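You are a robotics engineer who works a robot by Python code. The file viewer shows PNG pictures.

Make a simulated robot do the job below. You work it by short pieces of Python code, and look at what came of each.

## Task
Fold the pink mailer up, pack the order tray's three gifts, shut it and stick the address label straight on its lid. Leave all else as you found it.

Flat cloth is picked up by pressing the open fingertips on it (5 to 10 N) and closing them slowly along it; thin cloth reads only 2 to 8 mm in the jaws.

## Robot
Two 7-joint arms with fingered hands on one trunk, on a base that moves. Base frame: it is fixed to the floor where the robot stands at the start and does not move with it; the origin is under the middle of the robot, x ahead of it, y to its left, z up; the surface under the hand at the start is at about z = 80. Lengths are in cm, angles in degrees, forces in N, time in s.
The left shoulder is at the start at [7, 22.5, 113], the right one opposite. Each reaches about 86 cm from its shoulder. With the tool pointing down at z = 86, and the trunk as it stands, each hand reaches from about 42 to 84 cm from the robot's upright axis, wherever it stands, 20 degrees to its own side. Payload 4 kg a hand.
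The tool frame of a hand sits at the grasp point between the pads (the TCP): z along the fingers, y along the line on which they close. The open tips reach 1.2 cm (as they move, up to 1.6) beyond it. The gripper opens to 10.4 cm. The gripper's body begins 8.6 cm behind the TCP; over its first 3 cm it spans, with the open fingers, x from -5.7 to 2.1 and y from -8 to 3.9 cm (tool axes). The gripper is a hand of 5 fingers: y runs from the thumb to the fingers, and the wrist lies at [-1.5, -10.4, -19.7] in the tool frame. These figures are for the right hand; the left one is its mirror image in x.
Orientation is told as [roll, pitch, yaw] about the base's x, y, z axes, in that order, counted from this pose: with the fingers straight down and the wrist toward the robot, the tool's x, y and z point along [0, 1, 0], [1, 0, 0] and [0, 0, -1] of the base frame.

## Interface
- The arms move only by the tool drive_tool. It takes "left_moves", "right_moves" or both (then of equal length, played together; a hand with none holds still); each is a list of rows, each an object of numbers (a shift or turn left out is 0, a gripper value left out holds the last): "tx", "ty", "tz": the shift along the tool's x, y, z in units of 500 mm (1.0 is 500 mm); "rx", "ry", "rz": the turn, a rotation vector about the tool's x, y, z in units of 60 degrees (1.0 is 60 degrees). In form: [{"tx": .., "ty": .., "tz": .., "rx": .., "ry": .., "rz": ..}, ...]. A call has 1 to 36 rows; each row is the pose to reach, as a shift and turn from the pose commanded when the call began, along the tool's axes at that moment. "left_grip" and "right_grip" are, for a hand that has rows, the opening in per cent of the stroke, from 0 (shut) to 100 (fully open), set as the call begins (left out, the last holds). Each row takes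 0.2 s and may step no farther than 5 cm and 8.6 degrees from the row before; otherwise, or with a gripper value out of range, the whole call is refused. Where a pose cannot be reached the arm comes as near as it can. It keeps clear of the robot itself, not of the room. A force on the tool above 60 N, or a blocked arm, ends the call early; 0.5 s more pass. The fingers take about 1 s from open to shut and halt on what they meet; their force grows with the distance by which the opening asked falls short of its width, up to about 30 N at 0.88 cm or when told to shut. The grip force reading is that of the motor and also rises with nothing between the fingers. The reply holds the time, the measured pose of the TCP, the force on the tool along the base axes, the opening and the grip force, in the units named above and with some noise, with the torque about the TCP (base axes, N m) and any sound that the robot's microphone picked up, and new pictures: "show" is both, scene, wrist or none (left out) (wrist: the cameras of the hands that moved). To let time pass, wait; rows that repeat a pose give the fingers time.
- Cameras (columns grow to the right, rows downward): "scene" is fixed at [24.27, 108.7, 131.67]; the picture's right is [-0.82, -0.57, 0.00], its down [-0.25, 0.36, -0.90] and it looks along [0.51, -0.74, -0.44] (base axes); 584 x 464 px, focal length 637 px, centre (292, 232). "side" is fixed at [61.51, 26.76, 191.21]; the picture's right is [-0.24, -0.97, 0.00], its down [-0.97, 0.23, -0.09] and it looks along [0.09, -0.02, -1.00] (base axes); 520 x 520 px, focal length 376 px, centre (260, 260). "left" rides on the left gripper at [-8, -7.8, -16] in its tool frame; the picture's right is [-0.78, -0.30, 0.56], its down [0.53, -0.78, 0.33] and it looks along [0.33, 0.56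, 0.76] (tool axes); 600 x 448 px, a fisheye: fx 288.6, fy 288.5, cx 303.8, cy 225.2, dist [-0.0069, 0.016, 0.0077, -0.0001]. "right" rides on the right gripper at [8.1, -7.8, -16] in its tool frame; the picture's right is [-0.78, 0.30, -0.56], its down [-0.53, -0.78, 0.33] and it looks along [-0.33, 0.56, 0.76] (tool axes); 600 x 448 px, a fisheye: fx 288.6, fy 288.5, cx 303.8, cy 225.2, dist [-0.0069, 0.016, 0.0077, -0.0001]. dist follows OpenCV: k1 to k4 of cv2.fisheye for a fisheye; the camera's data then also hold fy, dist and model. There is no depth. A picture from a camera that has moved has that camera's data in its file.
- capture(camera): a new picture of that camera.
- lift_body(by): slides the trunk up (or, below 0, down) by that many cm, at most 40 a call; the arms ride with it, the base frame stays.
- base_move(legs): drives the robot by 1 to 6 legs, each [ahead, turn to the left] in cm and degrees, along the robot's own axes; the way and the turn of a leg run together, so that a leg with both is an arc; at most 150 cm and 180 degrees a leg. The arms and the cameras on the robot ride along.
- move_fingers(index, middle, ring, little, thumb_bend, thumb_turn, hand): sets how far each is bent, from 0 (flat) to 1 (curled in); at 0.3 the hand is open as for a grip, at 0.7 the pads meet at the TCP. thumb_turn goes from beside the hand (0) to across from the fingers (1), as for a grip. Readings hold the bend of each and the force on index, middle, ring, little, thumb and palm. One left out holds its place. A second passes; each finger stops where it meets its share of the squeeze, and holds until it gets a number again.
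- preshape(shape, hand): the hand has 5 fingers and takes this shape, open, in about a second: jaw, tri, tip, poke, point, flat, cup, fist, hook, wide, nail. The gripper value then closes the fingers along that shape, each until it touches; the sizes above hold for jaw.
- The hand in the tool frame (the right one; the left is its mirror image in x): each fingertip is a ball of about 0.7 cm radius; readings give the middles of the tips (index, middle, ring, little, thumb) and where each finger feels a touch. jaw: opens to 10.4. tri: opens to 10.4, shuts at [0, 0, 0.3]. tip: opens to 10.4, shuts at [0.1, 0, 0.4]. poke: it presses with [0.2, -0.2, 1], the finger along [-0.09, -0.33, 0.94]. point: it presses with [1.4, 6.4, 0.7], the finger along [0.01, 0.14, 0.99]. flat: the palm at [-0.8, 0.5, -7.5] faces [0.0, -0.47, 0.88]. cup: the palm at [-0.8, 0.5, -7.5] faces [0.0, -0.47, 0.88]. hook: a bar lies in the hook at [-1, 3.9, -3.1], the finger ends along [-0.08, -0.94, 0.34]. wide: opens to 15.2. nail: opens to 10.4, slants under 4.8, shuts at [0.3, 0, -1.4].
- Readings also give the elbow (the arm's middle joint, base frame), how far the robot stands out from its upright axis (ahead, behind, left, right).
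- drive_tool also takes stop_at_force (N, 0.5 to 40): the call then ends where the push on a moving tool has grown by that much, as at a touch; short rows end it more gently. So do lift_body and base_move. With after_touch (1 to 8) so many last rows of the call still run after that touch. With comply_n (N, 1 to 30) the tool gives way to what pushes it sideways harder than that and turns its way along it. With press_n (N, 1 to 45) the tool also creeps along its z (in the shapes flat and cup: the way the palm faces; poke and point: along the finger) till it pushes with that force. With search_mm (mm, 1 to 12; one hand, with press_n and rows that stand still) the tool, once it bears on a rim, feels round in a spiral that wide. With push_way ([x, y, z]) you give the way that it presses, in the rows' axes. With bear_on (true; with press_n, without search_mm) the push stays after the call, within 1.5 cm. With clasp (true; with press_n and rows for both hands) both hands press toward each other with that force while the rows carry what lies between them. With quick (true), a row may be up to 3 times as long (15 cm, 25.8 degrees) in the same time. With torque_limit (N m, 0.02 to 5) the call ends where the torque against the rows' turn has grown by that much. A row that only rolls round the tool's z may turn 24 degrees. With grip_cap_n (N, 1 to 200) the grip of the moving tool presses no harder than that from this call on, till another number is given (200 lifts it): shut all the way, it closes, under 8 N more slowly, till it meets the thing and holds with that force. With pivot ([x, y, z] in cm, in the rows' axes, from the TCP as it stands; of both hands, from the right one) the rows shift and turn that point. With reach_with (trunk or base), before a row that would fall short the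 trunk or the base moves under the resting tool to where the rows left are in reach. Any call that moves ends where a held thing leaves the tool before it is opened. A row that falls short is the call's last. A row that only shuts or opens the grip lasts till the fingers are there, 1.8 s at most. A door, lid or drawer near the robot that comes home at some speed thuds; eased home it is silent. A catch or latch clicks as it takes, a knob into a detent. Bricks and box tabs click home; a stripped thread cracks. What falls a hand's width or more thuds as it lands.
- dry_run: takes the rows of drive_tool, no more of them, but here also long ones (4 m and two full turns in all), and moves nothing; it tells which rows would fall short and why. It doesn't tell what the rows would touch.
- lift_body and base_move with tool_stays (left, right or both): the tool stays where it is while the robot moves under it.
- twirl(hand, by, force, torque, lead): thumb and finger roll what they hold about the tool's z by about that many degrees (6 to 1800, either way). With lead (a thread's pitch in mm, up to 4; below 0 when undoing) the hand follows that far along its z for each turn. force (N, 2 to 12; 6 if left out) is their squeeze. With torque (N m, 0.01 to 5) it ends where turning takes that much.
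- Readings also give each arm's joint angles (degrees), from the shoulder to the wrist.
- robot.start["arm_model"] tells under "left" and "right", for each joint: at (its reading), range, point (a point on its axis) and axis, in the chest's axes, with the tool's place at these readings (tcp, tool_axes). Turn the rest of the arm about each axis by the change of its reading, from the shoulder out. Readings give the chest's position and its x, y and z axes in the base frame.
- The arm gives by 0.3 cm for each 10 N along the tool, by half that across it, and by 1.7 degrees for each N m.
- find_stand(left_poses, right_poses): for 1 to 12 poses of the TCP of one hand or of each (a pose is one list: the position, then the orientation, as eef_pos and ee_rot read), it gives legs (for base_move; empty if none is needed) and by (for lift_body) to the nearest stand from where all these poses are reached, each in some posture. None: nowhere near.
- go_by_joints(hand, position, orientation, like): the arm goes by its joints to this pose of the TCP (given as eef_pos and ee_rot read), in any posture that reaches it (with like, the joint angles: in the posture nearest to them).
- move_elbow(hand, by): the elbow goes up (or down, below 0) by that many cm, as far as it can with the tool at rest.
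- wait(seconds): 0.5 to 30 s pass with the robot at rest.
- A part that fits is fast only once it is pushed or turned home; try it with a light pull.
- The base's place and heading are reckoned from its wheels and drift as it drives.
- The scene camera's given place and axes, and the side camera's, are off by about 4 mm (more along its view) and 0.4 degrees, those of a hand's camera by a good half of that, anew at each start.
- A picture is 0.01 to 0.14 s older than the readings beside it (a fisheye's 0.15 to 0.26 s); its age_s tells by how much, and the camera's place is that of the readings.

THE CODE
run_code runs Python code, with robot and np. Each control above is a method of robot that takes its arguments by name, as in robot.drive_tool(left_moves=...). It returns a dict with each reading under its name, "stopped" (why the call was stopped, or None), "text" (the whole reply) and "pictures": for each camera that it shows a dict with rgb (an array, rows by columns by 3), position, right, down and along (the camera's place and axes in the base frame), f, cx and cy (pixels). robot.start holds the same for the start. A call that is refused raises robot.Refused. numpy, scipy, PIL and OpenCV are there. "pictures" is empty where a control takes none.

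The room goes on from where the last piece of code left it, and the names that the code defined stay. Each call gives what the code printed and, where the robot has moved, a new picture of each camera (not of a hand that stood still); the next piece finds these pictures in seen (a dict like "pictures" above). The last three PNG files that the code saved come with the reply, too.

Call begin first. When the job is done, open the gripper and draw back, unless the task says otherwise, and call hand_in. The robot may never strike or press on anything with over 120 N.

Request:
begin()

```text
The code runs in /workdir/runs/start0.
time_s: 0.0
left_eef_pos: [42.13, 37.18, 105.14]
left_ee_rot: [0.0, -0.1, -0.1]
left_force: [-0.1, -0.9, -1.0]
left_torque: [0.0, 0.03, -0.01]
left_gripper_width: 10.39
left_grasp_force: 0.1
left_shape: jaw
left_bend: [0.3, 0.3, 0.3, 0.3, 0.3, 0.97]
left_finger forces: [0.0, 0.0, 0.1, 0.0, 0.0, 0.0]
left_fingertips: [[-0.65, 5.82, 0.36], [1.12, 5.92, 0.47], [2.71, 5.98, 0.01], [4.31, 5.67, -1.87], [-0.05, -5.95, 0.18]]
left_joint angles: [22.3, 79.0, 9.8, 127.8, 78.4, -92.4, 35.2]
left_elbow: [11.16, 54.82, 108.2]
right_eef_pos: [60.85, -3.73, 99.21]
right_ee_rot: [0.0, 0.0, 0.0]
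right_force: [0.1, -0.2, 0.0]
right_torque: [0.05, 0.02, 0.03]
right_gripper_width: 10.34
right_grasp_force: 0.0
right_shape: jaw
right_bend: [0.3, 0.3, 0.3, 0.3, 0.3, 0.97]
right_finger forces: [0.1, 0.1, 0.0, 0.0, 0.1, 0.0]
right_fingertips: [[0.58, 5.78, 0.29], [-1.11, 6.0, 0.46], [-2.83, 5.85, -0.01], [-4.31, 5.7, -1.9], [0.07, -5.87, 0.24]]
right_joint angles: [82.3, 20.4, -69.1, 92.5, 48.9, -93.1, 63.1]
right_elbow: [38.4, -32.34, 109.62]
trunk travel left (down, up): [-62.5, 31.5]
robot x, y, heading: [-0.31, 0.12, -0.1]
stands out: [68.5, 27.0, 62.4, 39.5]
chest position: [0.09, 0.02, 113.1]
chest axes: [[1.0, 0.0, -0.0002], [0.0, 1.0, -0.0002], [0.0002, 0.0002, 1.0]]
at 0 s; pictures: scene, right, left, side
```

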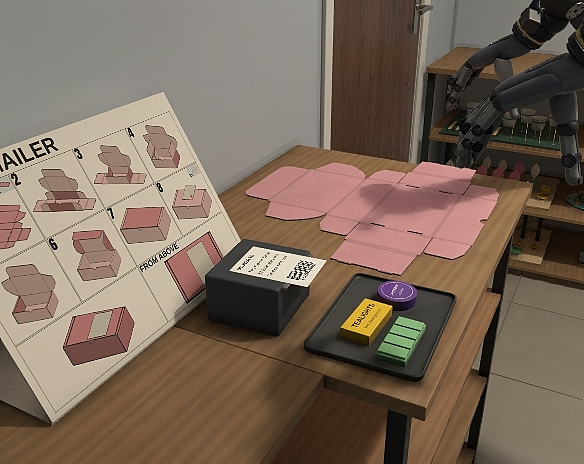

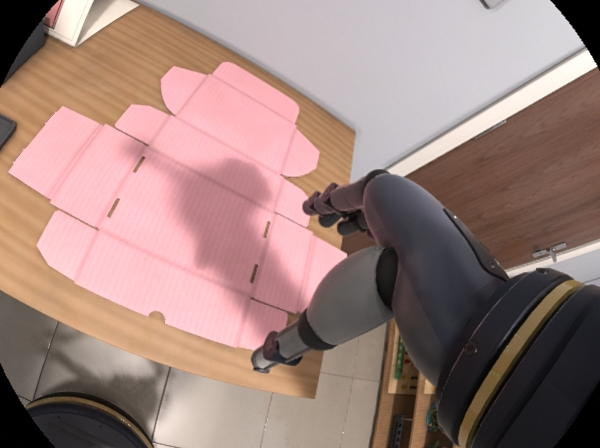

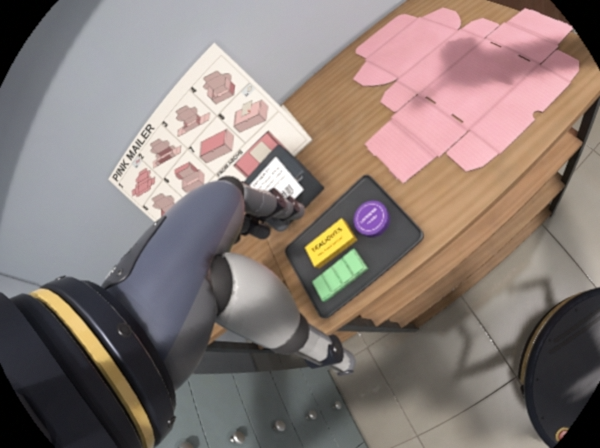

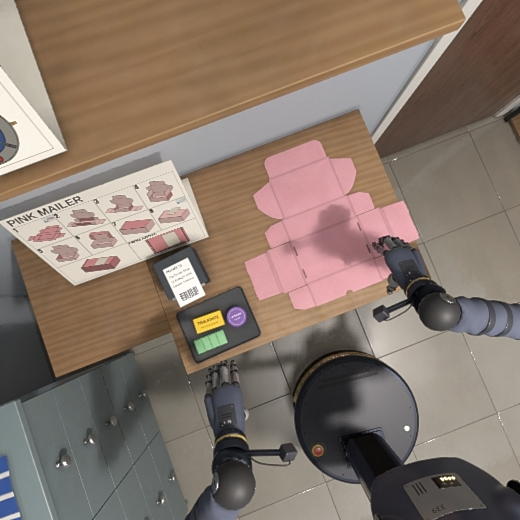

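```python
import numpy as np, cv2, json
from PIL import Image
print(robot.start.keys())
P=robot.start['pictures']
for k,v in P.items():
    print(k,{a:(b if a!='rgb' else b.shape) for a,b in v.items()})
print(robot.start['arm_model'])
def crop(pic,box,s,name):
    im=Image.fromarray(pic['rgb'] if isinstance(pic,dict) else pic).crop(box)
    im=im.resize((int(im.width*s),int(im.height*s)),Image.LANCZOS); im.save(name)
crop(P['scene'],(0,80,260,430),4,'a.png')
crop(P['side'],(230,120,430,330),5,'b.png')
crop(P['right'],(0,40,380,400),3,'c.png')
```

```text
dict_keys(['stopped', 'text', 'time_s', 'left_eef_pos', 'left_ee_rot', 'left_force', 'left_torque', 'left_gripper_width', 'left_grasp_force', 'left_shape', 'left_bend', 'left_finger forces', 'left_fingertips', 'left_joint angles', 'left_elbow', 'right_eef_pos', 'right_ee_rot', 'right_force', 'right_torque', 'right_gripper_width', 'right_grasp_force', 'right_shape', 'right_bend', 'right_finger forces', 'right_fingertips', 'right_joint angles', 'right_elbow', 'trunk travel left (down, up)', 'robot x, y, heading', 'stands out', 'chest position', 'chest axes', 'pictures', 'arm_model'])
scene {'position': array([ 24.27, 108.7 , 131.67]), 'right': array([-0.8221, -0.5693,  0.    ]), 'down': array([-0.2507,  0.362 , -0.8978]), 'along': array([ 0.5112, -0.7381, -0.4403]), 'f': 637.4, 'cx': 292.0, 'cy': 232.0, 'age_s': 0.085, 'rgb': (464, 584, 3)}
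right {'position': array([ 53.1 ,   4.24, 115.14]), 'right': array([ 0.2968, -0.7751,  0.5576]), 'down': array([-0.7771, -0.5354, -0.3307]), 'along': array([ 0.555 , -0.3352, -0.7614]), 'f': 288.6, 'cx': 303.8, 'cy': 225.2, 'fy': 288.5, 'dist': array([-0.0069,  0.016 ,  0.0077, -0.0001]), 'model': 'fisheye', 'age_s': 0.171, 'rgb': (448, 600, 3)}
left {'position': array([ 34.29,  29.04, 121.25]), 'right': array([-0.2947, -0.7767, -0.5567]), 'down': array([-0.7772,  0.5337, -0.3333]), 'along': array([ 0.5559,  0.3344, -0.761 ]), 'f': 288.6, 'cx': 303.8, 'cy': 225.2, 'fy': 288.5, 'dist': array([-0.0069,  0.016 ,  0.0077, -0.0001]), 'model': 'fisheye', 'age_s': 0.22, 'rgb': (448, 600, 3)}
side {'position': array([ 61.51,  26.76, 191.21]), 'right': array([-0.2355, -0.9719,  0.    ]), 'down': array([-0.968 ,  0.2346, -0.0896]), 'along': array([ 0.0871, -0.0211, -0.996 ]), 'f': 375.7, 'cx': 260.0, 'cy': 260.0, 'age_s': 0.097, 'rgb': (520, 520, 3)}
{'left': {'at': [22.26, 79.05, 9.75, 127.78, 78.44, -92.38, 35.21], 'range': [[-66.0, 170.0], [-23.0, 147.0], [-147.0, 147.0], [2.0, 144.0], [-164.0, 164.0], [-115.0, 115.0], [-172.0, 172.0]], 'point': [[6.98, 15.48, 0.01], [6.98, 22.48, 0.01], [7.69, 32.2, -1.73], [11.06, 54.95, -4.73], [18.43, 50.82, 0.84], [31.64, 38.68, 11.9], [34.96, 38.68, 7.5]], 'axis': [[0.0, -1.0, -0.0002], [0.9254, -0.0001, 0.379], [-0.072, -0.9818, 0.1756], [0.5234, -0.1871, -0.8313], [-0.627, 0.5761, -0.5244], [-0.4604, -0.817, -0.3471], [-0.6019, -0.0001, 0.7985]], 'slides': [False, False, False, False, False, False, False], 'tcp': [42.09, 37.18, -7.83], 'tool_axes': [[0.0, 1.0, 0.0001], [1.0, 0.0, 0.0001], [0.0001, 0.0001, -1.0]]}, 'right': {'at': [82.33, 20.41, -69.12, 92.52, 48.87, -93.1, 63.08], 'range': [[-66.0, 170.0], [-23.0, 147.0], [-147.0, 147.0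], [2.0, 144.0], [-164.0, 164.0], [-115.0, 115.0], [-172.0, 172.0]], 'point': [[6.98, -15.52, 0.01], [6.98, -22.52, 0.0], [16.18, -25.97, -1.23], [38.38, -32.27, -3.5], [43.53, -24.06, -0.6], [50.47, -5.3, 6.05], [53.77, -5.3, 1.65]], 'axis': [[0.0, -1.0, -0.0002], [-0.1333, 0.0002, -0.9911], [0.9289, -0.3486, -0.125], [0.0014, -0.3341, 0.9425], [0.3291, 0.8902, 0.3151], [0.7121, -0.4531, 0.5363], [0.6014, -0.0004, -0.7989]], 'slides': [False, False, False, False, False, False, False], 'tcp': [60.9, -3.8, -13.68], 'tool_axes': [[0.0005, 1.0, -0.0001], [1.0, -0.0005, -0.0005], [-0.0005, -0.0001, -1.0]]}}
at 0 s; pictures: a.png, b.png, c.png
```

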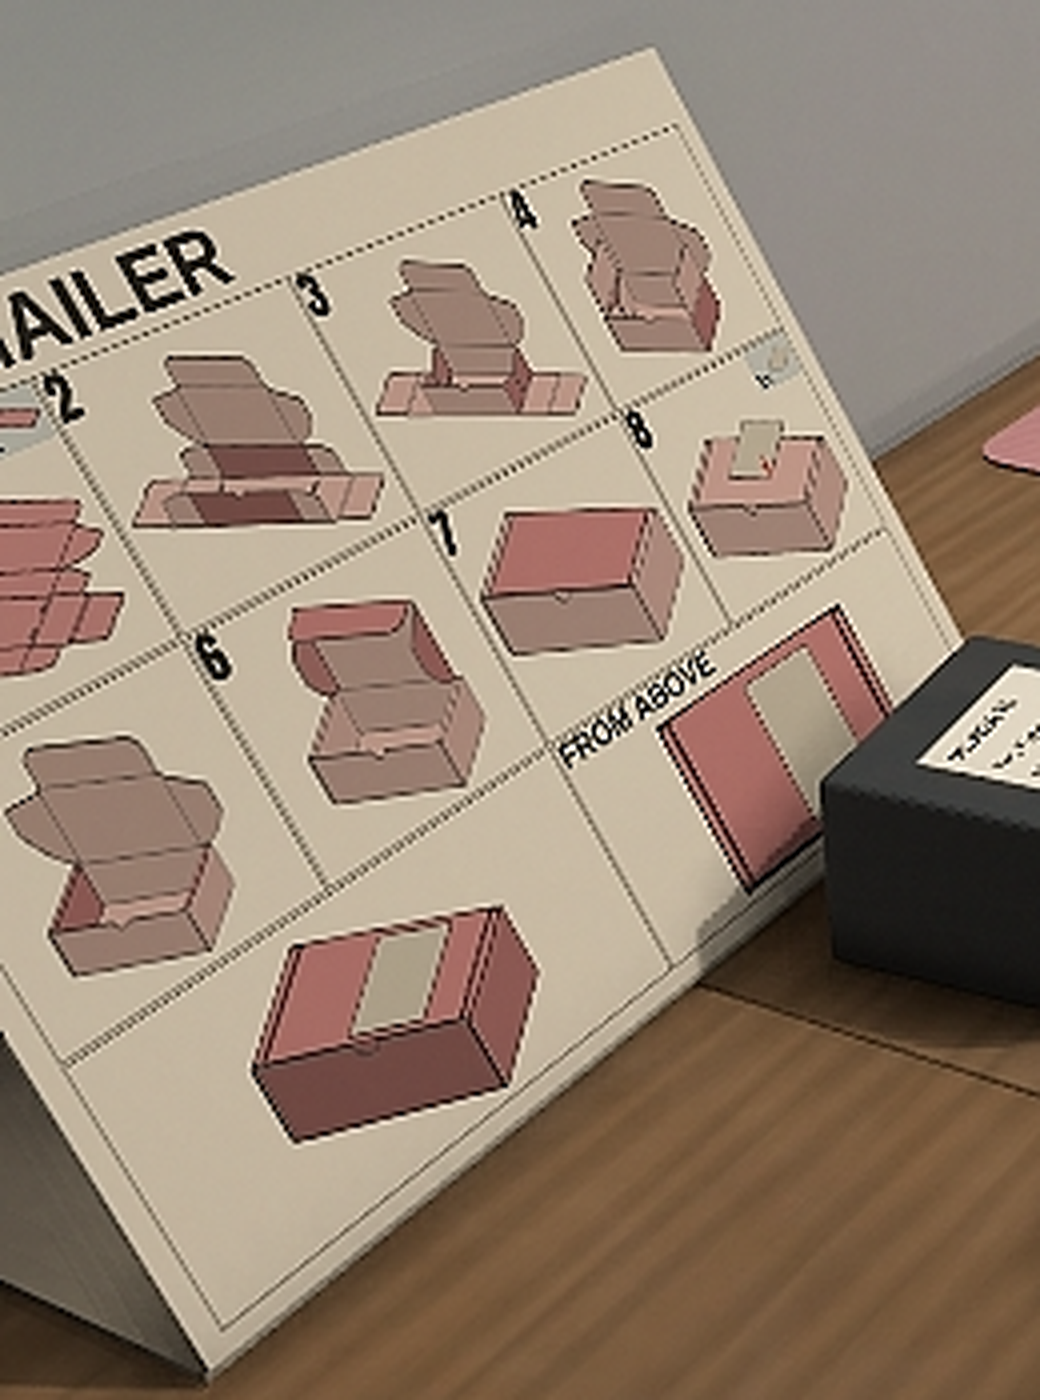

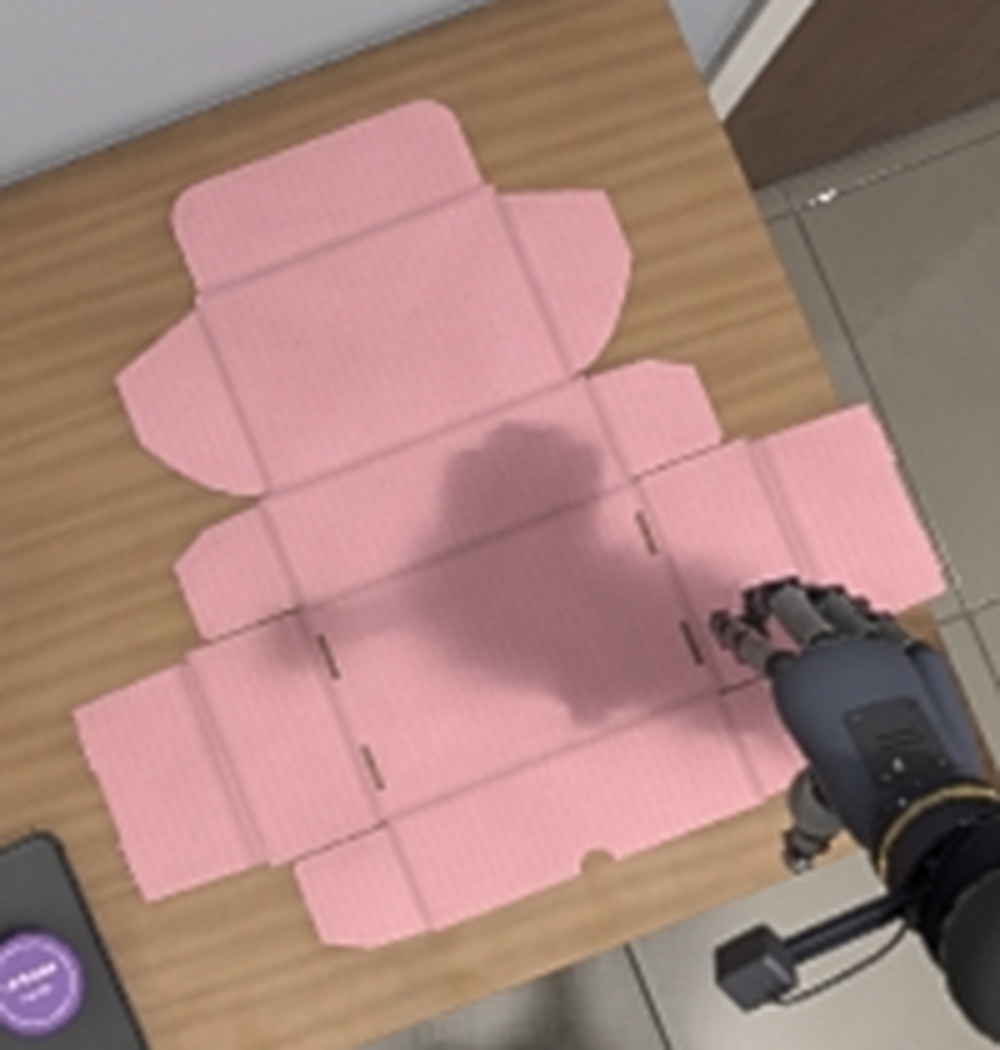

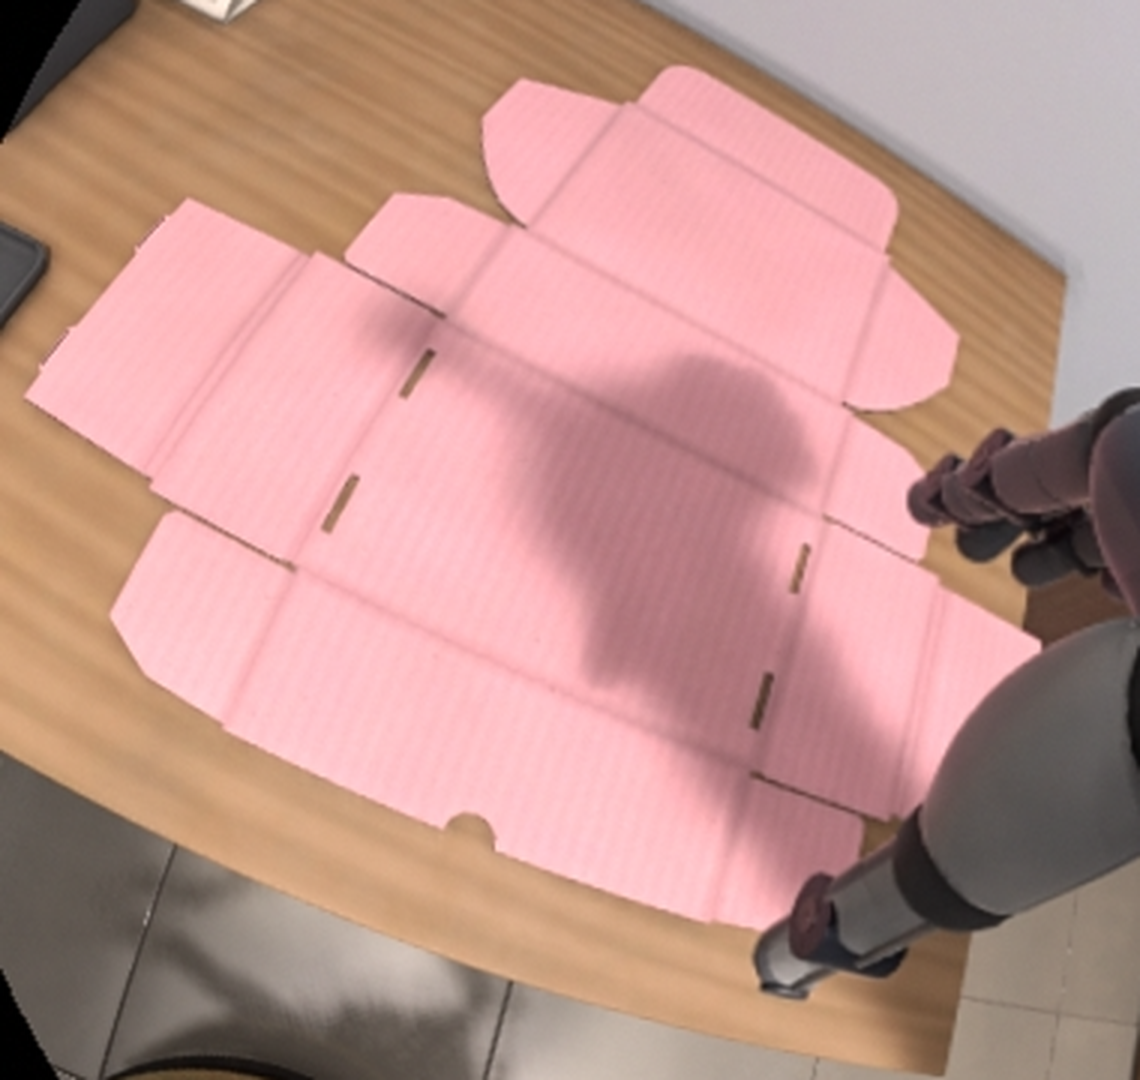

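```python
lib = r'''
import numpy as np, cv2, time
from PIL import Image, ImageDraw
from scipy.spatial.transform import Rotation as Rot, Slerp
np.set_printoptions(precision=2,suppress=True,linewidth=160)
R0=np.array([[0,1,0],[1,0,0],[0,0,-1.]])
def rpy2R(r): return Rot.from_euler('xyz',r,degrees=True).as_matrix()@R0
def R2rpy(R): return Rot.from_matrix(R@R0.T).as_euler('xyz',degrees=True)
def rot(ax,deg):
    ax=np.array(ax,float); return Rot.from_rotvec(ax/np.linalg.norm(ax)*np.radians(deg)).as_matrix()
def unit(v):
    v=np.array(v,float); return v/np.linalg.norm(v)
def proj(pic,X):
    X=np.atleast_2d(np.array(X,float)); d=X-pic['position']
    x=d@pic['right']; y=d@pic['down']; z=d@pic['along']
    if pic.get('model')=='fisheye':
        r=np.hypot(x,y)+1e-12; th=np.arctan2(r,z); k=pic['dist']
        td=th*(1+k[0]*th**2+k[1]*th**4+k[2]*th**6+k[3]*th**8)
        return np.stack([pic['cx']+pic['f']*td*x/r,pic['cy']+pic['fy']*td*y/r],-1)
    z=np.where(z>1e-3,z,1e-3)
    return np.stack([pic['cx']+pic['f']*x/z,pic['cy']+pic['f']*y/z],-1)
def ray(pic,uv):
    u,v=uv
    if pic.get('model')=='fisheye':
        a=(u-pic['cx'])/pic['f']; b=(v-pic['cy'])/pic['fy']; td=np.hypot(a,b)+1e-12; th=td; k=pic['dist']
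        for i in range(20): th=td/(1+k[0]*th**2+k[1]*th**4+k[2]*th**6+k[3]*th**8)
        d=np.array([np.sin(th)*a/td,np.sin(th)*b/td,np.cos(th)])
    else: d=unit([(u-pic['cx'])/pic['f'],(v-pic['cy'])/pic['f'],1])
    return unit(d[0]*pic['right']+d[1]*pic['down']+d[2]*pic['along'])
def onz(pic,uv,z):
    d=ray(pic,uv); return pic['position']+d*(z-pic['position'][2])/d[2]
def onplane(pic,uv,p0,n):
    d=ray(pic,uv); n=np.array(n,float); return pic['position']+d*((np.array(p0)-pic['position'])@n)/(d@n)
def tri(obs):
    A=np.zeros((3,3)); b=np.zeros(3)
    for pic,uv in obs:
        d=ray(pic,uv); M=np.eye(3)-np.outer(d,d); A+=M; b+=M@pic['position']
    X=np.linalg.solve(A,b)
    return X,[float(np.linalg.norm(np.cross(X-p['position'],ray(p,uv)))) for p,uv in obs]
def crop(pic,box,s,name):
    im=Image.fromarray(pic['rgb'] if isinstance(pic,dict) else pic).crop(box)
    im=im.resize((int(im.width*s),int(im.height*s)),Image.LANCZOS); im.save(name)
def planeview(pic,o,eu,ev,ur,vr,s):
    us=np.arange(ur[0],ur[1],1/s); vs=np.arange(vr[0],vr[1],1/s)
    U,V=np.meshgrid(us,vs)
    X=np.array(o,float)+U.reshape(-1,1)*np.array(eu,float)+V.reshape(-1,1)*np.array(ev,float)
    uv=proj(pic,X).astype(np.float32).reshape(U.shape+(2,))
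    return cv2.remap(pic['rgb'],uv[...,0],uv[...,1],cv2.INTER_CUBIC)
def top(pic,z,xr,yr,s,name=None,grid=5):
    # picture: up = +x, left = +y
    im=planeview(pic,[xr[1],yr[1],z],[0,-1,0],[-1,0,0],(0,yr[1]-yr[0]),(0,xr[1]-xr[0]),s).copy()
    if grid:
        ov=im.copy()
        for x in range(int(np.ceil(xr[0]/grid))*grid,int(xr[1])+1,grid):
            v=int(round((xr[1]-x)*s)); cv2.line(ov,(0,v),(im.shape[1],v),(0,255,255),1)
        for y in range(int(np.ceil(yr[0]/grid))*grid,int(yr[1])+1,grid):
            u=int(round((yr[1]-y)*s)); cv2.line(ov,(u,0),(u,im.shape[0]),(0,255,255),1)
        im=cv2.addWeighted(im,0.75,ov,0.25,0)
        for x in range(int(np.ceil(xr[0]/grid))*grid,int(xr[1])+1,grid):
            cv2.putText(im,str(x),(2,int(round((xr[1]-x)*s))-2),0,0.45,(255,255,0),1)
        for y in range(int(np.ceil(yr[0]/grid))*grid,int(yr[1])+1,grid):
            cv2.putText(im,str(y),(int(round((yr[1]-y)*s))+2,12),0,0.45,(255,255,0),1)
    if name: Image.fromarray(im).save(name)
    return im
def look(pic,X,fov=50,size=900,name=None,up=(0,0,1)):
    a=unit(np.array(X,float)-pic['position']); r=unit(np.cross(a,up)); d=np.cross(a,r)
    t=np.tan(np.radians(fov/2))
    im=planeview(pic,pic['position']+a*10,r,d,(-10*t,10*t),(-10*t,10*t),size/(20*t))
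    if name: Image.fromarray(im).save(name)
    v=dict(position=pic['position'],right=r,down=d,along=a,f=size/2/t,cx=size/2,cy=size/2,rgb=im)
    return v
'''
open('lib.py','w').write(lib); exec(lib)
top(P['side'],80.2,(40,110),(-25,65),14,'a.png')
top(P['right'],80.2,(45,105),(-25,40),18,'b.png')
top(P['scene'],80.2,(40,110),(-25,65),14,'c.png')
```

```text
at 0 s; pictures: a.png, b.png, c.png
```

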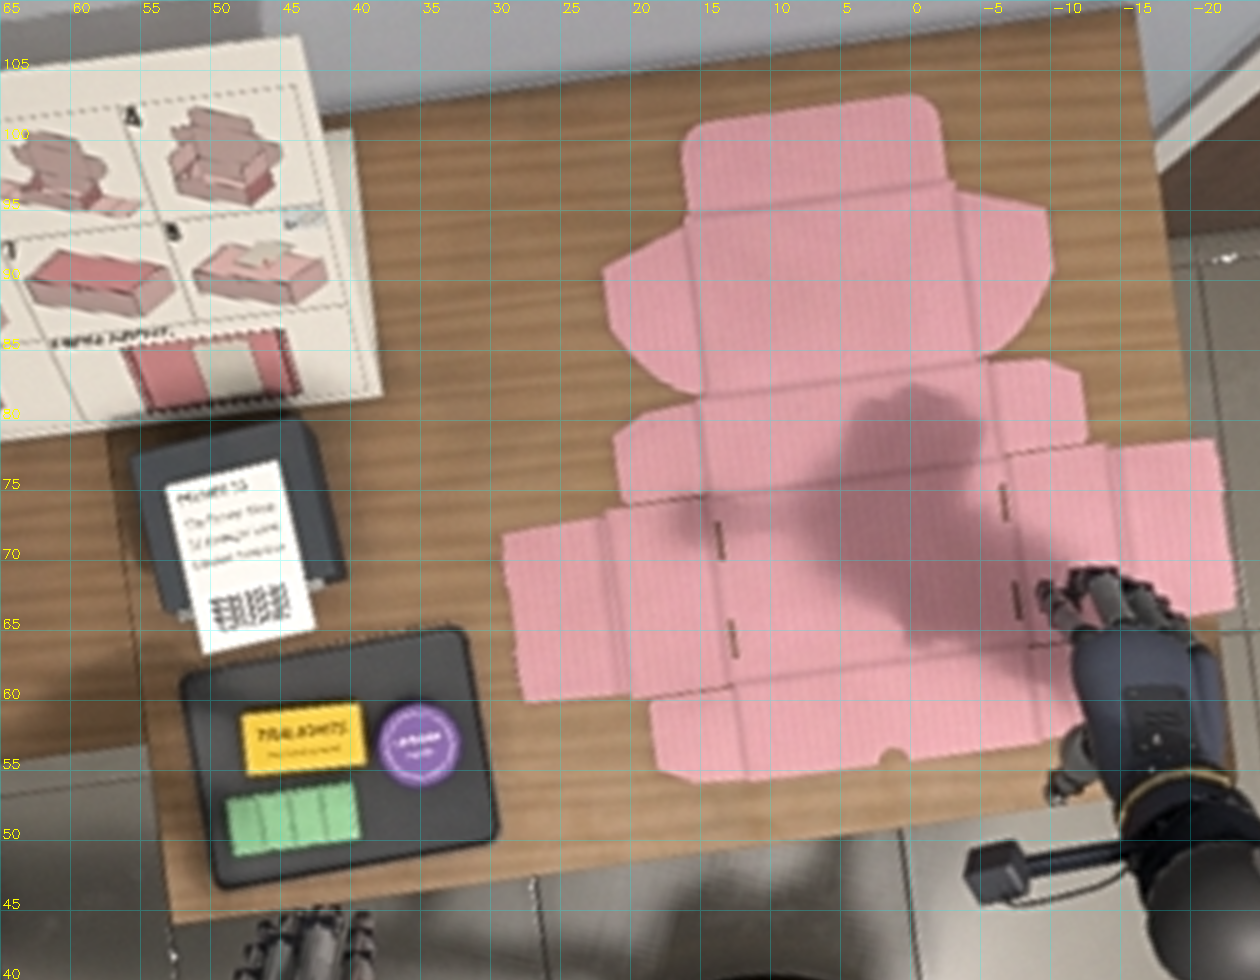

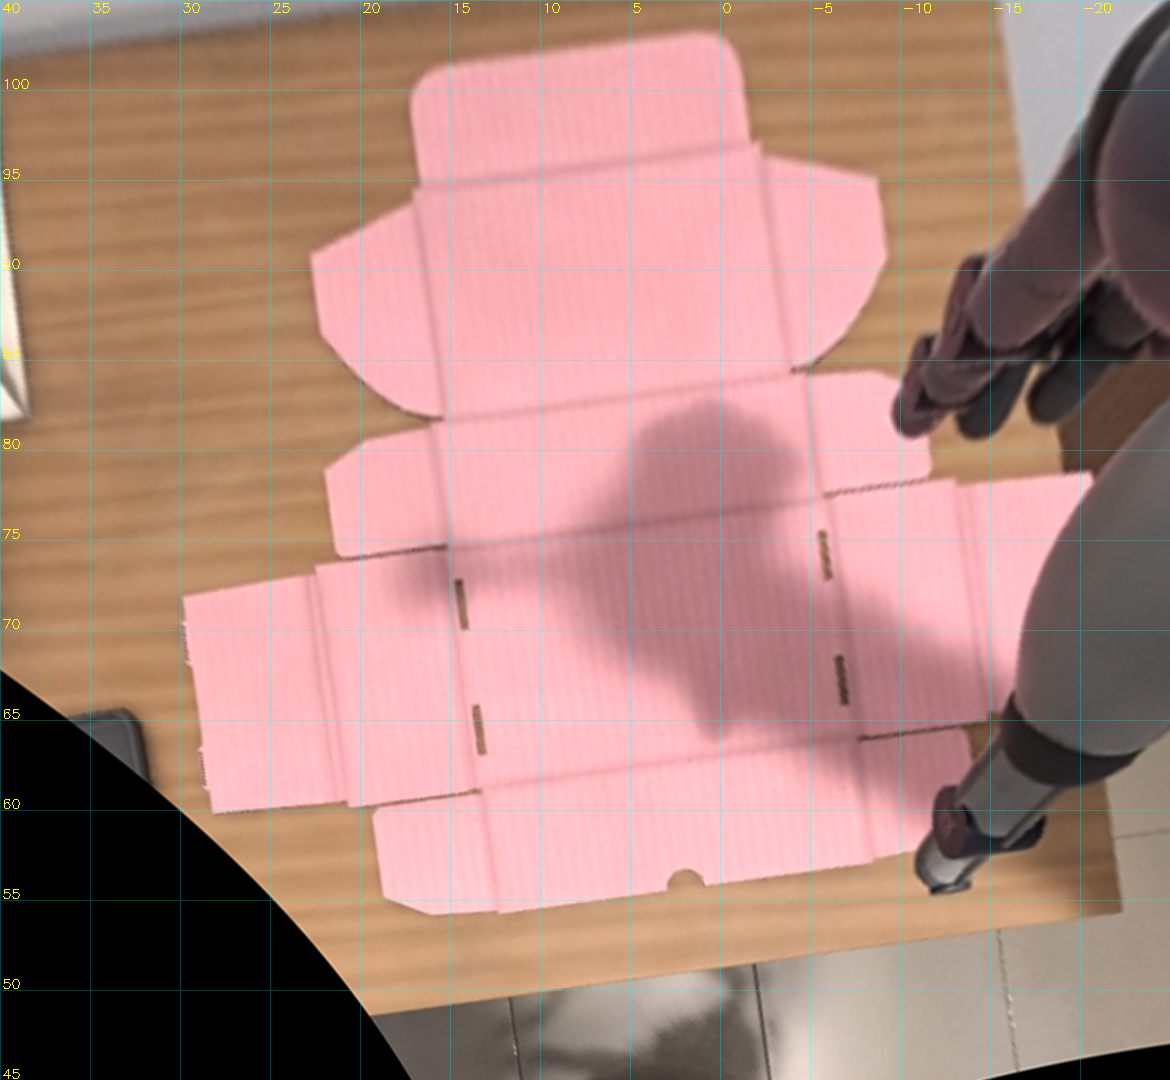

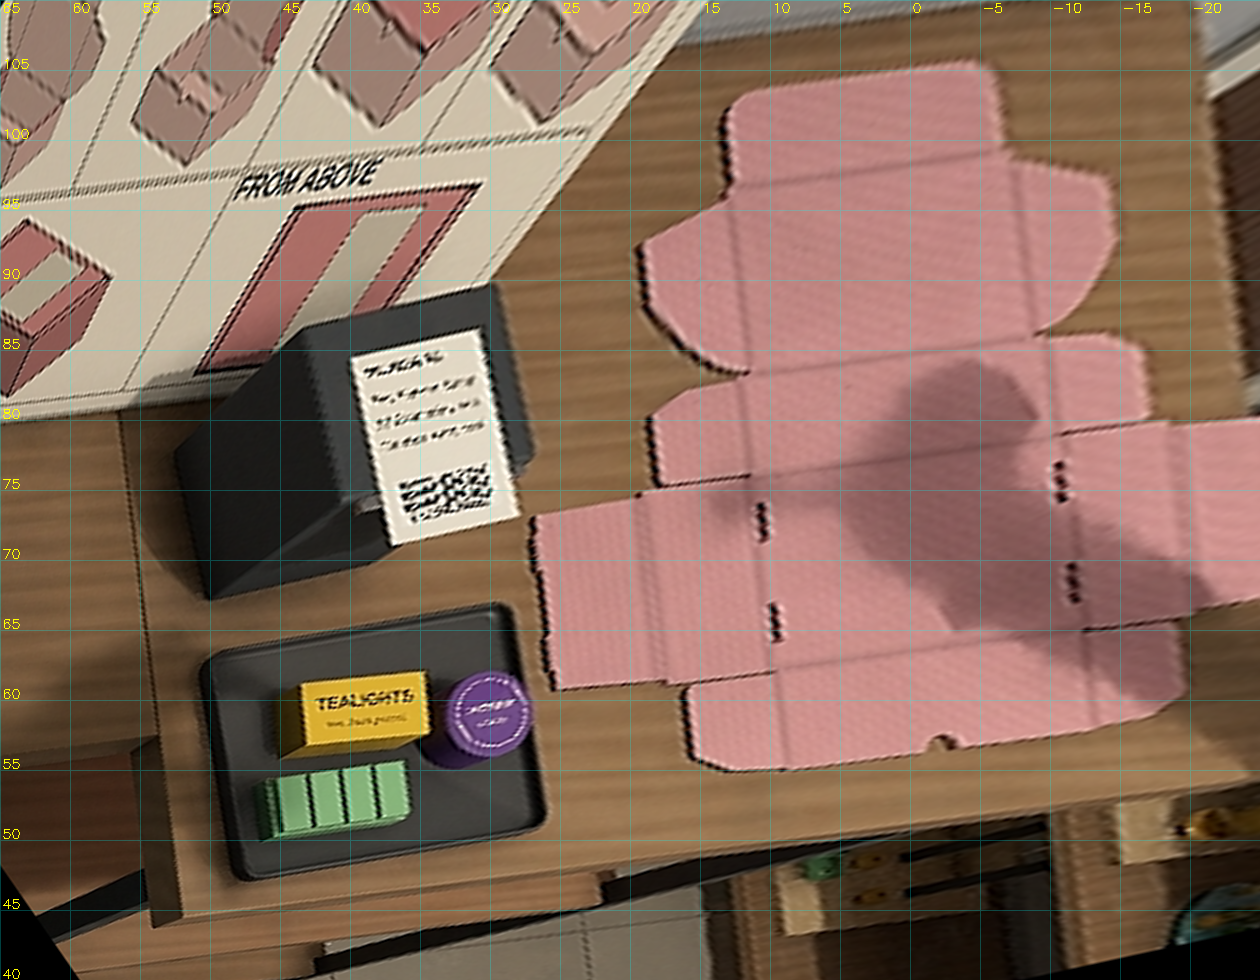

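```python
lib2=r'''
S={}; CMD={}
def upd(r):
    for k,v in r.items():
        if k!='pictures': S[k]=v
    return r
def meas(h): return np.array(S[h+'_eef_pos'],float), rpy2R(S[h+'_ee_rot'])
def sync(h=None):
    for k in ([h] if h else ['left','right']): CMD[k]=meas(k)
def angd(A,B): return np.degrees(Rot.from_matrix(A.T@B).magnitude())
def asR(o): 
    o=np.array(o,float); return o if o.shape==(3,3) else rpy2R(o)
def row(p0,Rr,p,R):
    t=Rr.T@(p-p0)/50; v=np.degrees(Rot.from_matrix(Rr.T@R).as_rotvec())/60
    return dict(tx=float(t[0]),ty=float(t[1]),tz=float(t[2]),rx=float(v[0]),ry=float(v[1]),rz=float(v[2]))
def interp(a,b,n):
    rv=Rot.from_matrix(a[1].T@b[1]).as_rotvec()
    return [(a[0]+(b[0]-a[0])*i/n, a[1]@Rot.from_rotvec(rv*i/n).as_matrix()) for i in range(1,n+1)]
def st(h=None,full=False):
    for k in ([h] if h else ['left','right']):
        print(k[0].upper(),'p',np.array(S[k+'_eef_pos']),'rpy',np.array(S[k+'_ee_rot']),'F',np.array(S[k+'_force']),'w',S[k+'_gripper_width'],'ff',S[k+'_finger forces'],'j',np.round(S[k+'_joint angles']).astype(int))
        if full: print('  tips',tips(k).round(2).tolist(),'bend',S[k+'_bend'],'T',S[k+'_torque'],'elbow',S[k+'_elbow'])
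def tips(h):
    p,R=meas(h); return p+np.array(S[h+'_fingertips'])@R.T
KNOWN=('time_s','left_','right_','trunk travel','robot x','stands out','chest ')
def extra(r):
    out=[l for l in r['text'].split('\n') if l.strip() and not l.startswith(KNOWN)]
    out+=[l for l in r['text'].split('\n') if ('touch' in l and l.startswith(('left_','right_')) and VERB)]
    if out: print('   >>',' | '.join(out))
VERB=False
def plan(L,Rr,step,ang):
    W={}
    for h,w in (('left',L),('right',Rr)):
        if w is None: continue
        if isinstance(w,tuple): w=[w]
        W[h]=w
    n=max(len(w) for w in W.values()); out={h:[] for h in W}; cur={h:CMD[h] for h in W}
    for i in range(n):
        nxt={}
        for h,w in W.items():
            p,o=w[min(i,len(w)-1)]
            nxt[h]=(cur[h][0] if p is None else np.array(p,float),cur[h][1] if o is None else asR(o))
        k=max(1,max(int(np.ceil(max(np.linalg.norm(nxt[h][0]-cur[h][0])/step,angd(cur[h][1],nxt[h][1])/ang)-1e-6)) for h in W))
        for h in W: out[h]+=interp(cur[h],nxt[h],k); cur[h]=nxt[h]
    return out
def go(L=None,R=None,step=3.0,ang=7.0,lg=None,rg=None,hold=0,quiet=False,**kw):
    out=plan(L,R,step,ang)
    for h in out: out[h]+= [out[h][-1]]*hold
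    n=len(next(iter(out.values()))); r=None
    for i in range(0,n,36):
        a=dict(kw)
        for h in out:
            a[h+'_moves']=[row(*CMD[h],*q) for q in out[h][i:i+36]]
        if i==0:
            if lg is not None: a['left_grip']=lg
            if rg is not None: a['right_grip']=rg
        r=upd(robot.drive_tool(**a)); extra(r)
        bad=False
        for h in out:
            tgt=out[h][min(i+35,n-1)]; m=meas(h); e=np.linalg.norm(m[0]-tgt[0]); ea=angd(m[1],tgt[1])
            if r['stopped'] or 'press_n' in kw or 'comply_n' in kw or e>0.8 or ea>3: 
                CMD[h]=m
                if not ('press_n' in kw or 'comply_n' in kw): print('   !! off',h,round(e,2),round(ea,1)); bad=True
            else: CMD[h]=tgt
        if r['stopped'] or bad: break
    if not quiet:
        for h in out: st(h)
    return r
def g1(h,w,grip=None,**kw):
    return go(L=w,lg=grip,**kw) if h=='left' else go(R=w,rg=grip,**kw)
def dry(L=None,R=None):
    a={}
    for h,w in (('left',L),('right',R)):
        if w is None: continue
        if isinstance(w,tuple): w=[w]
        a[h+'_moves']=[row(*CMD[h],np.array(p,float),asR(o)) for p,o in w]
    r=robot.dry_run(**a); print(r['text']); return r
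def cap(c): return robot.capture(camera=c)['pictures'][c]
def shape(h,s):
    r=upd(robot.preshape(shape=s,hand=h)); extra(r); return r
def fing(h,**k):
    r=upd(robot.move_fingers(hand=h,**k)); extra(r); return r
def wait(t=0.5):
    r=upd(robot.wait(seconds=t)); extra(r); return r
def byj(h,p,o,like=None):
    a=dict(hand=h,position=[float(x) for x in p],orientation=[float(x) for x in R2rpy(asR(o))])
    if like is not None: a['like']=[float(x) for x in like]
    r=upd(robot.go_by_joints(**a)); extra(r); sync(); st(h); return r
'''
open('lib2.py','w').write(lib2); exec(lib2)
upd(robot.start); sync()
# board corners
for nm,a,b in [('top right',(163,92),(173,161)),('bottom left',(52,425),(75,284))]:
    print(nm,tri([(P['scene'],a),(P['side'],b)]))
print('table corner',tri([(P['scene'],(424,407)),(P['side'],(187,374))]))
print('notch',tri([(P['scene'],(484,220)),(P['side'],(349.5,291)),(P['right'],(157,314))]))
print('slot',tri([(P['scene'],(415,232.5)),(P['side'],(304.4,273.4)),(P['right'],(113.5,208))]))
dry(L=([68,62,112],[0,-25,-25]))
```

```text
top right (array([ 96.04,  39.3 , 107.57]), [0.4705381883659722, 0.4705381883659761])
bottom left (array([77.25, 79.02, 80.78]), [0.22492679757514952, 0.2249267975751437])
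table corner (array([44.29, 52.6 , 80.8 ]), [0.14872572763274972, 0.14872572763276018])
notch (array([55.98,  1.79, 82.29]), [0.40150178499080424, 0.40738217793265585, 0.45176790444679227])
slot (array([64.09, 12.84, 81.77]), [0.04065252516561171, 0.1444590424071162, 0.1767843652240175])
left hand would fall short: row 1 (row 1: the arm is stretched; short by 3.2 cm and 3.0 degrees; no clear posture reaches the last pose from here; it does with the base 20.0 cm ahead and 0.0 to the left; it does with the tool turned by [25.0, -11.0, 13.0] degrees about the base axes; with reach_with the robot looks for a place from which the rows are in reach)
left fingertips at the last pose, as now bent (base frame): [[72.6, 59.3, 114.1], [73.4, 60.7, 114.1], [74.1, 62.3, 114.5], [73.7, 64.1, 116.1], [63.2, 64.3, 109.3]]
at 0 s; pictures: scene, side
```

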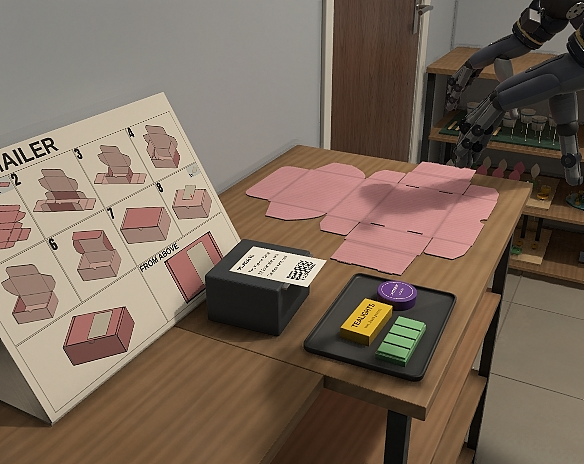

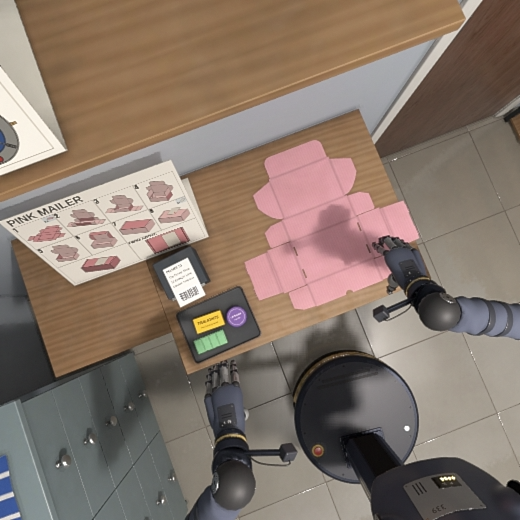

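```python
Rv=rot([0,0,1],-12)@rot([0,1,0],-20)@R0
r=dry(L=([62,60,108],Rv))
r=dry(L=([66,56,106],Rv))
```

```text
every row is in reach
left fingertips at the last pose, as now bent (base frame): [[67.3, 58.3, 109.7], [67.7, 60.0, 109.6], [68.0, 61.6, 110.0], [67.4, 63.3, 111.7], [56.6, 61.2, 105.8]]
every row is in reach
left fingertips at the last pose, as now bent (base frame): [[71.3, 54.3, 107.7], [71.7, 56.0, 107.6], [72.0, 57.6, 108.0], [71.4, 59.3, 109.7], [60.6, 57.2, 103.8]]
at 0 s; pictures: scene, side
```

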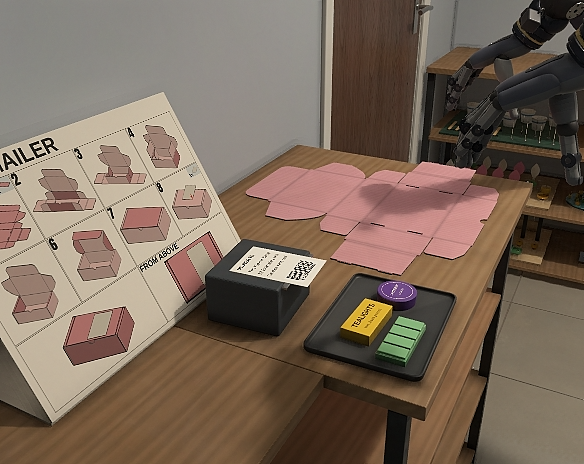

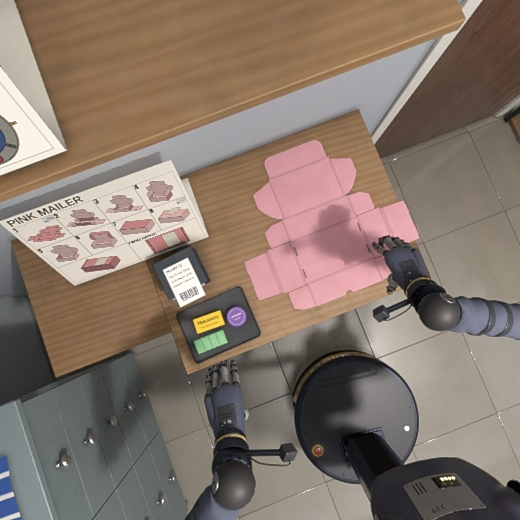

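```python
r=upd(robot.base_move(legs=[[11,7.5]])); print(r['text']); sync()
```

```text
time_s: 1.8
left_eef_pos: [47.71, 43.02, 105.15]
left_ee_rot: [0.0, 0.1, 7.4]
left_force: [0.1, -0.5, -0.1]
left_torque: [-0.01, -0.01, -0.01]
left_gripper_width: 10.39
left_grasp_force: 0.0
left_shape: jaw
left_bend: [0.3, 0.3, 0.3, 0.3, 0.3, 0.97]
left_finger forces: [0.0, 0.0, 0.0, 0.0, 0.0, 0.0]
left_fingertips: [[-0.65, 5.82, 0.36], [1.12, 5.92, 0.47], [2.71, 5.98, 0.01], [4.31, 5.67, -1.87], [-0.05, -5.95, 0.18]]
left_joint angles: [21.9, 78.9, 10.2, 127.8, 78.4, -92.6, 35.1]
left_elbow: [14.99, 56.86, 107.74]
right_eef_pos: [71.81, 4.86, 99.31]
right_ee_rot: [0.0, 0.0, 7.5]
right_force: [-0.9, 0.6, 0.3]
right_torque: [0.01, -0.01, -0.01]
right_gripper_width: 10.38
right_grasp_force: 0.0
right_shape: jaw
right_bend: [0.3, 0.3, 0.3, 0.3, 0.3, 0.97]
right_finger forces: [0.0, 0.1, 0.0, 0.0, 0.1, 0.1]
right_fingertips: [[0.58, 5.78, 0.29], [-1.11, 6.0, 0.46], [-2.83, 5.85, -0.01], [-4.31, 5.7, -1.9], [0.07, -5.87, 0.24]]
right_joint angles: [82.3, 20.4, -69.1, 92.5, 48.9, -93.1, 63.0]
right_elbow: [52.9, -26.29, 109.28]
trunk travel left (down, up): [-62.5, 31.5]
robot x, y, heading: [10.79, 0.51, 7.6]
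stands out: [68.5, 27.0, 62.4, 39.5]
chest position: [10.91, 0.65, 113.01]
chest axes: [[0.9915, 0.1298, 0.0007], [-0.1298, 0.9915, 0.0002], [-0.0007, -0.0003, 1.0]]
at 2 s; pictures: scene, right, left, side
```

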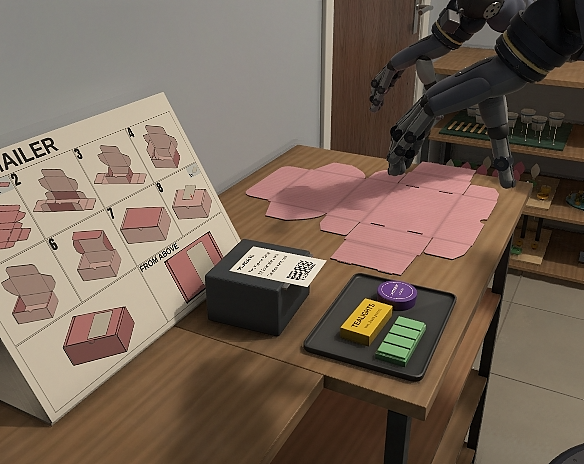

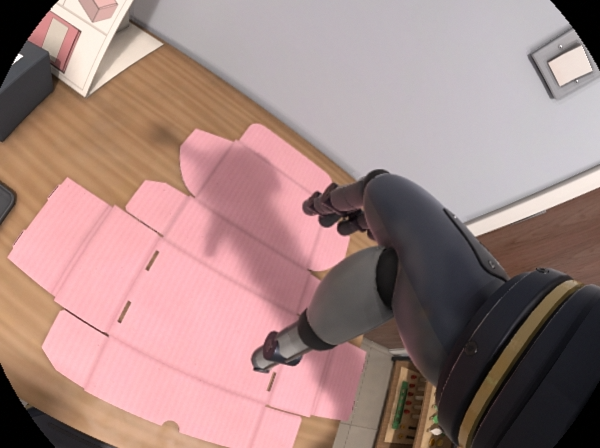

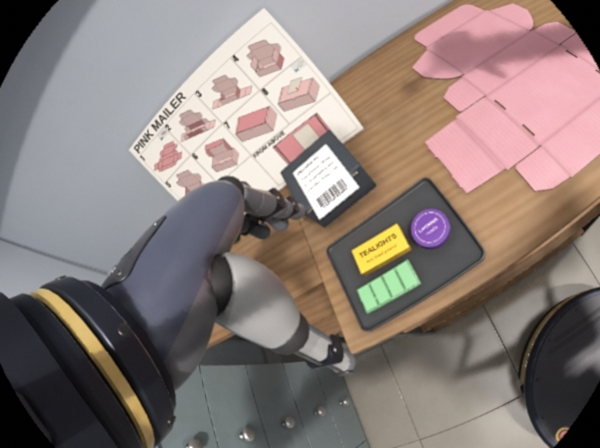

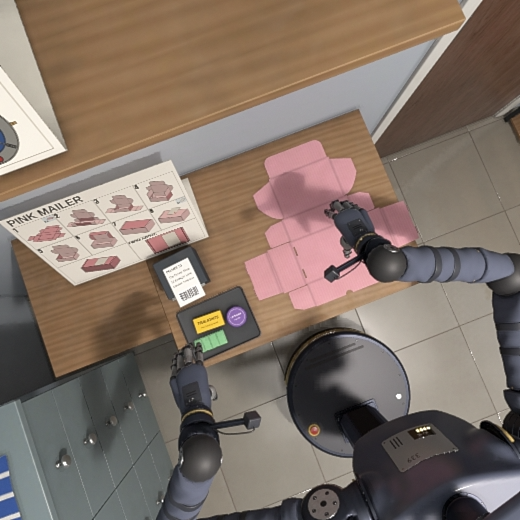

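```python
CAL=[P['right'],P['left'],seen['right'],seen['left']]; FIX0=dict(side=seen['side'],scene=seen['scene'])
go(L=[([60,52,104],[0,0,7.5]),([74,58,100],[0,-5,7.5])])
wait(0.5)
p1=cap('left'); CAL.append(p1)
bo=np.array([77.25,79.02,80.8]); tr=np.array([96.04,39.3,107.57]); 
eu=unit([np.sin(np.radians(7)),-np.cos(np.radians(7)),0]); w=tr-bo; ev=unit(w-eu*(w@eu)); print(w@eu,w@ev)
im=planeview(p1,bo+ev*(w@ev),eu,-ev,(-2,44),(-2,32),30); Image.fromarray(im).save('a.png')
```

```text
>> left joints allow a turn about the tool's z of: [30.0, -100.0]
L p [74.03 57.94 99.92] rpy [-0.3 -4.8  7.5] F [-0.3 -0.3 -0.5] w 10.39 ff [0.0, 0.1, 0.0, 0.1, 0.1, 0.0] j [ 69  45 -27  57  53 -75  -7]
41.71385810577603 30.121909666075002
at 5 s; pictures: scene, left, side, a.png
```

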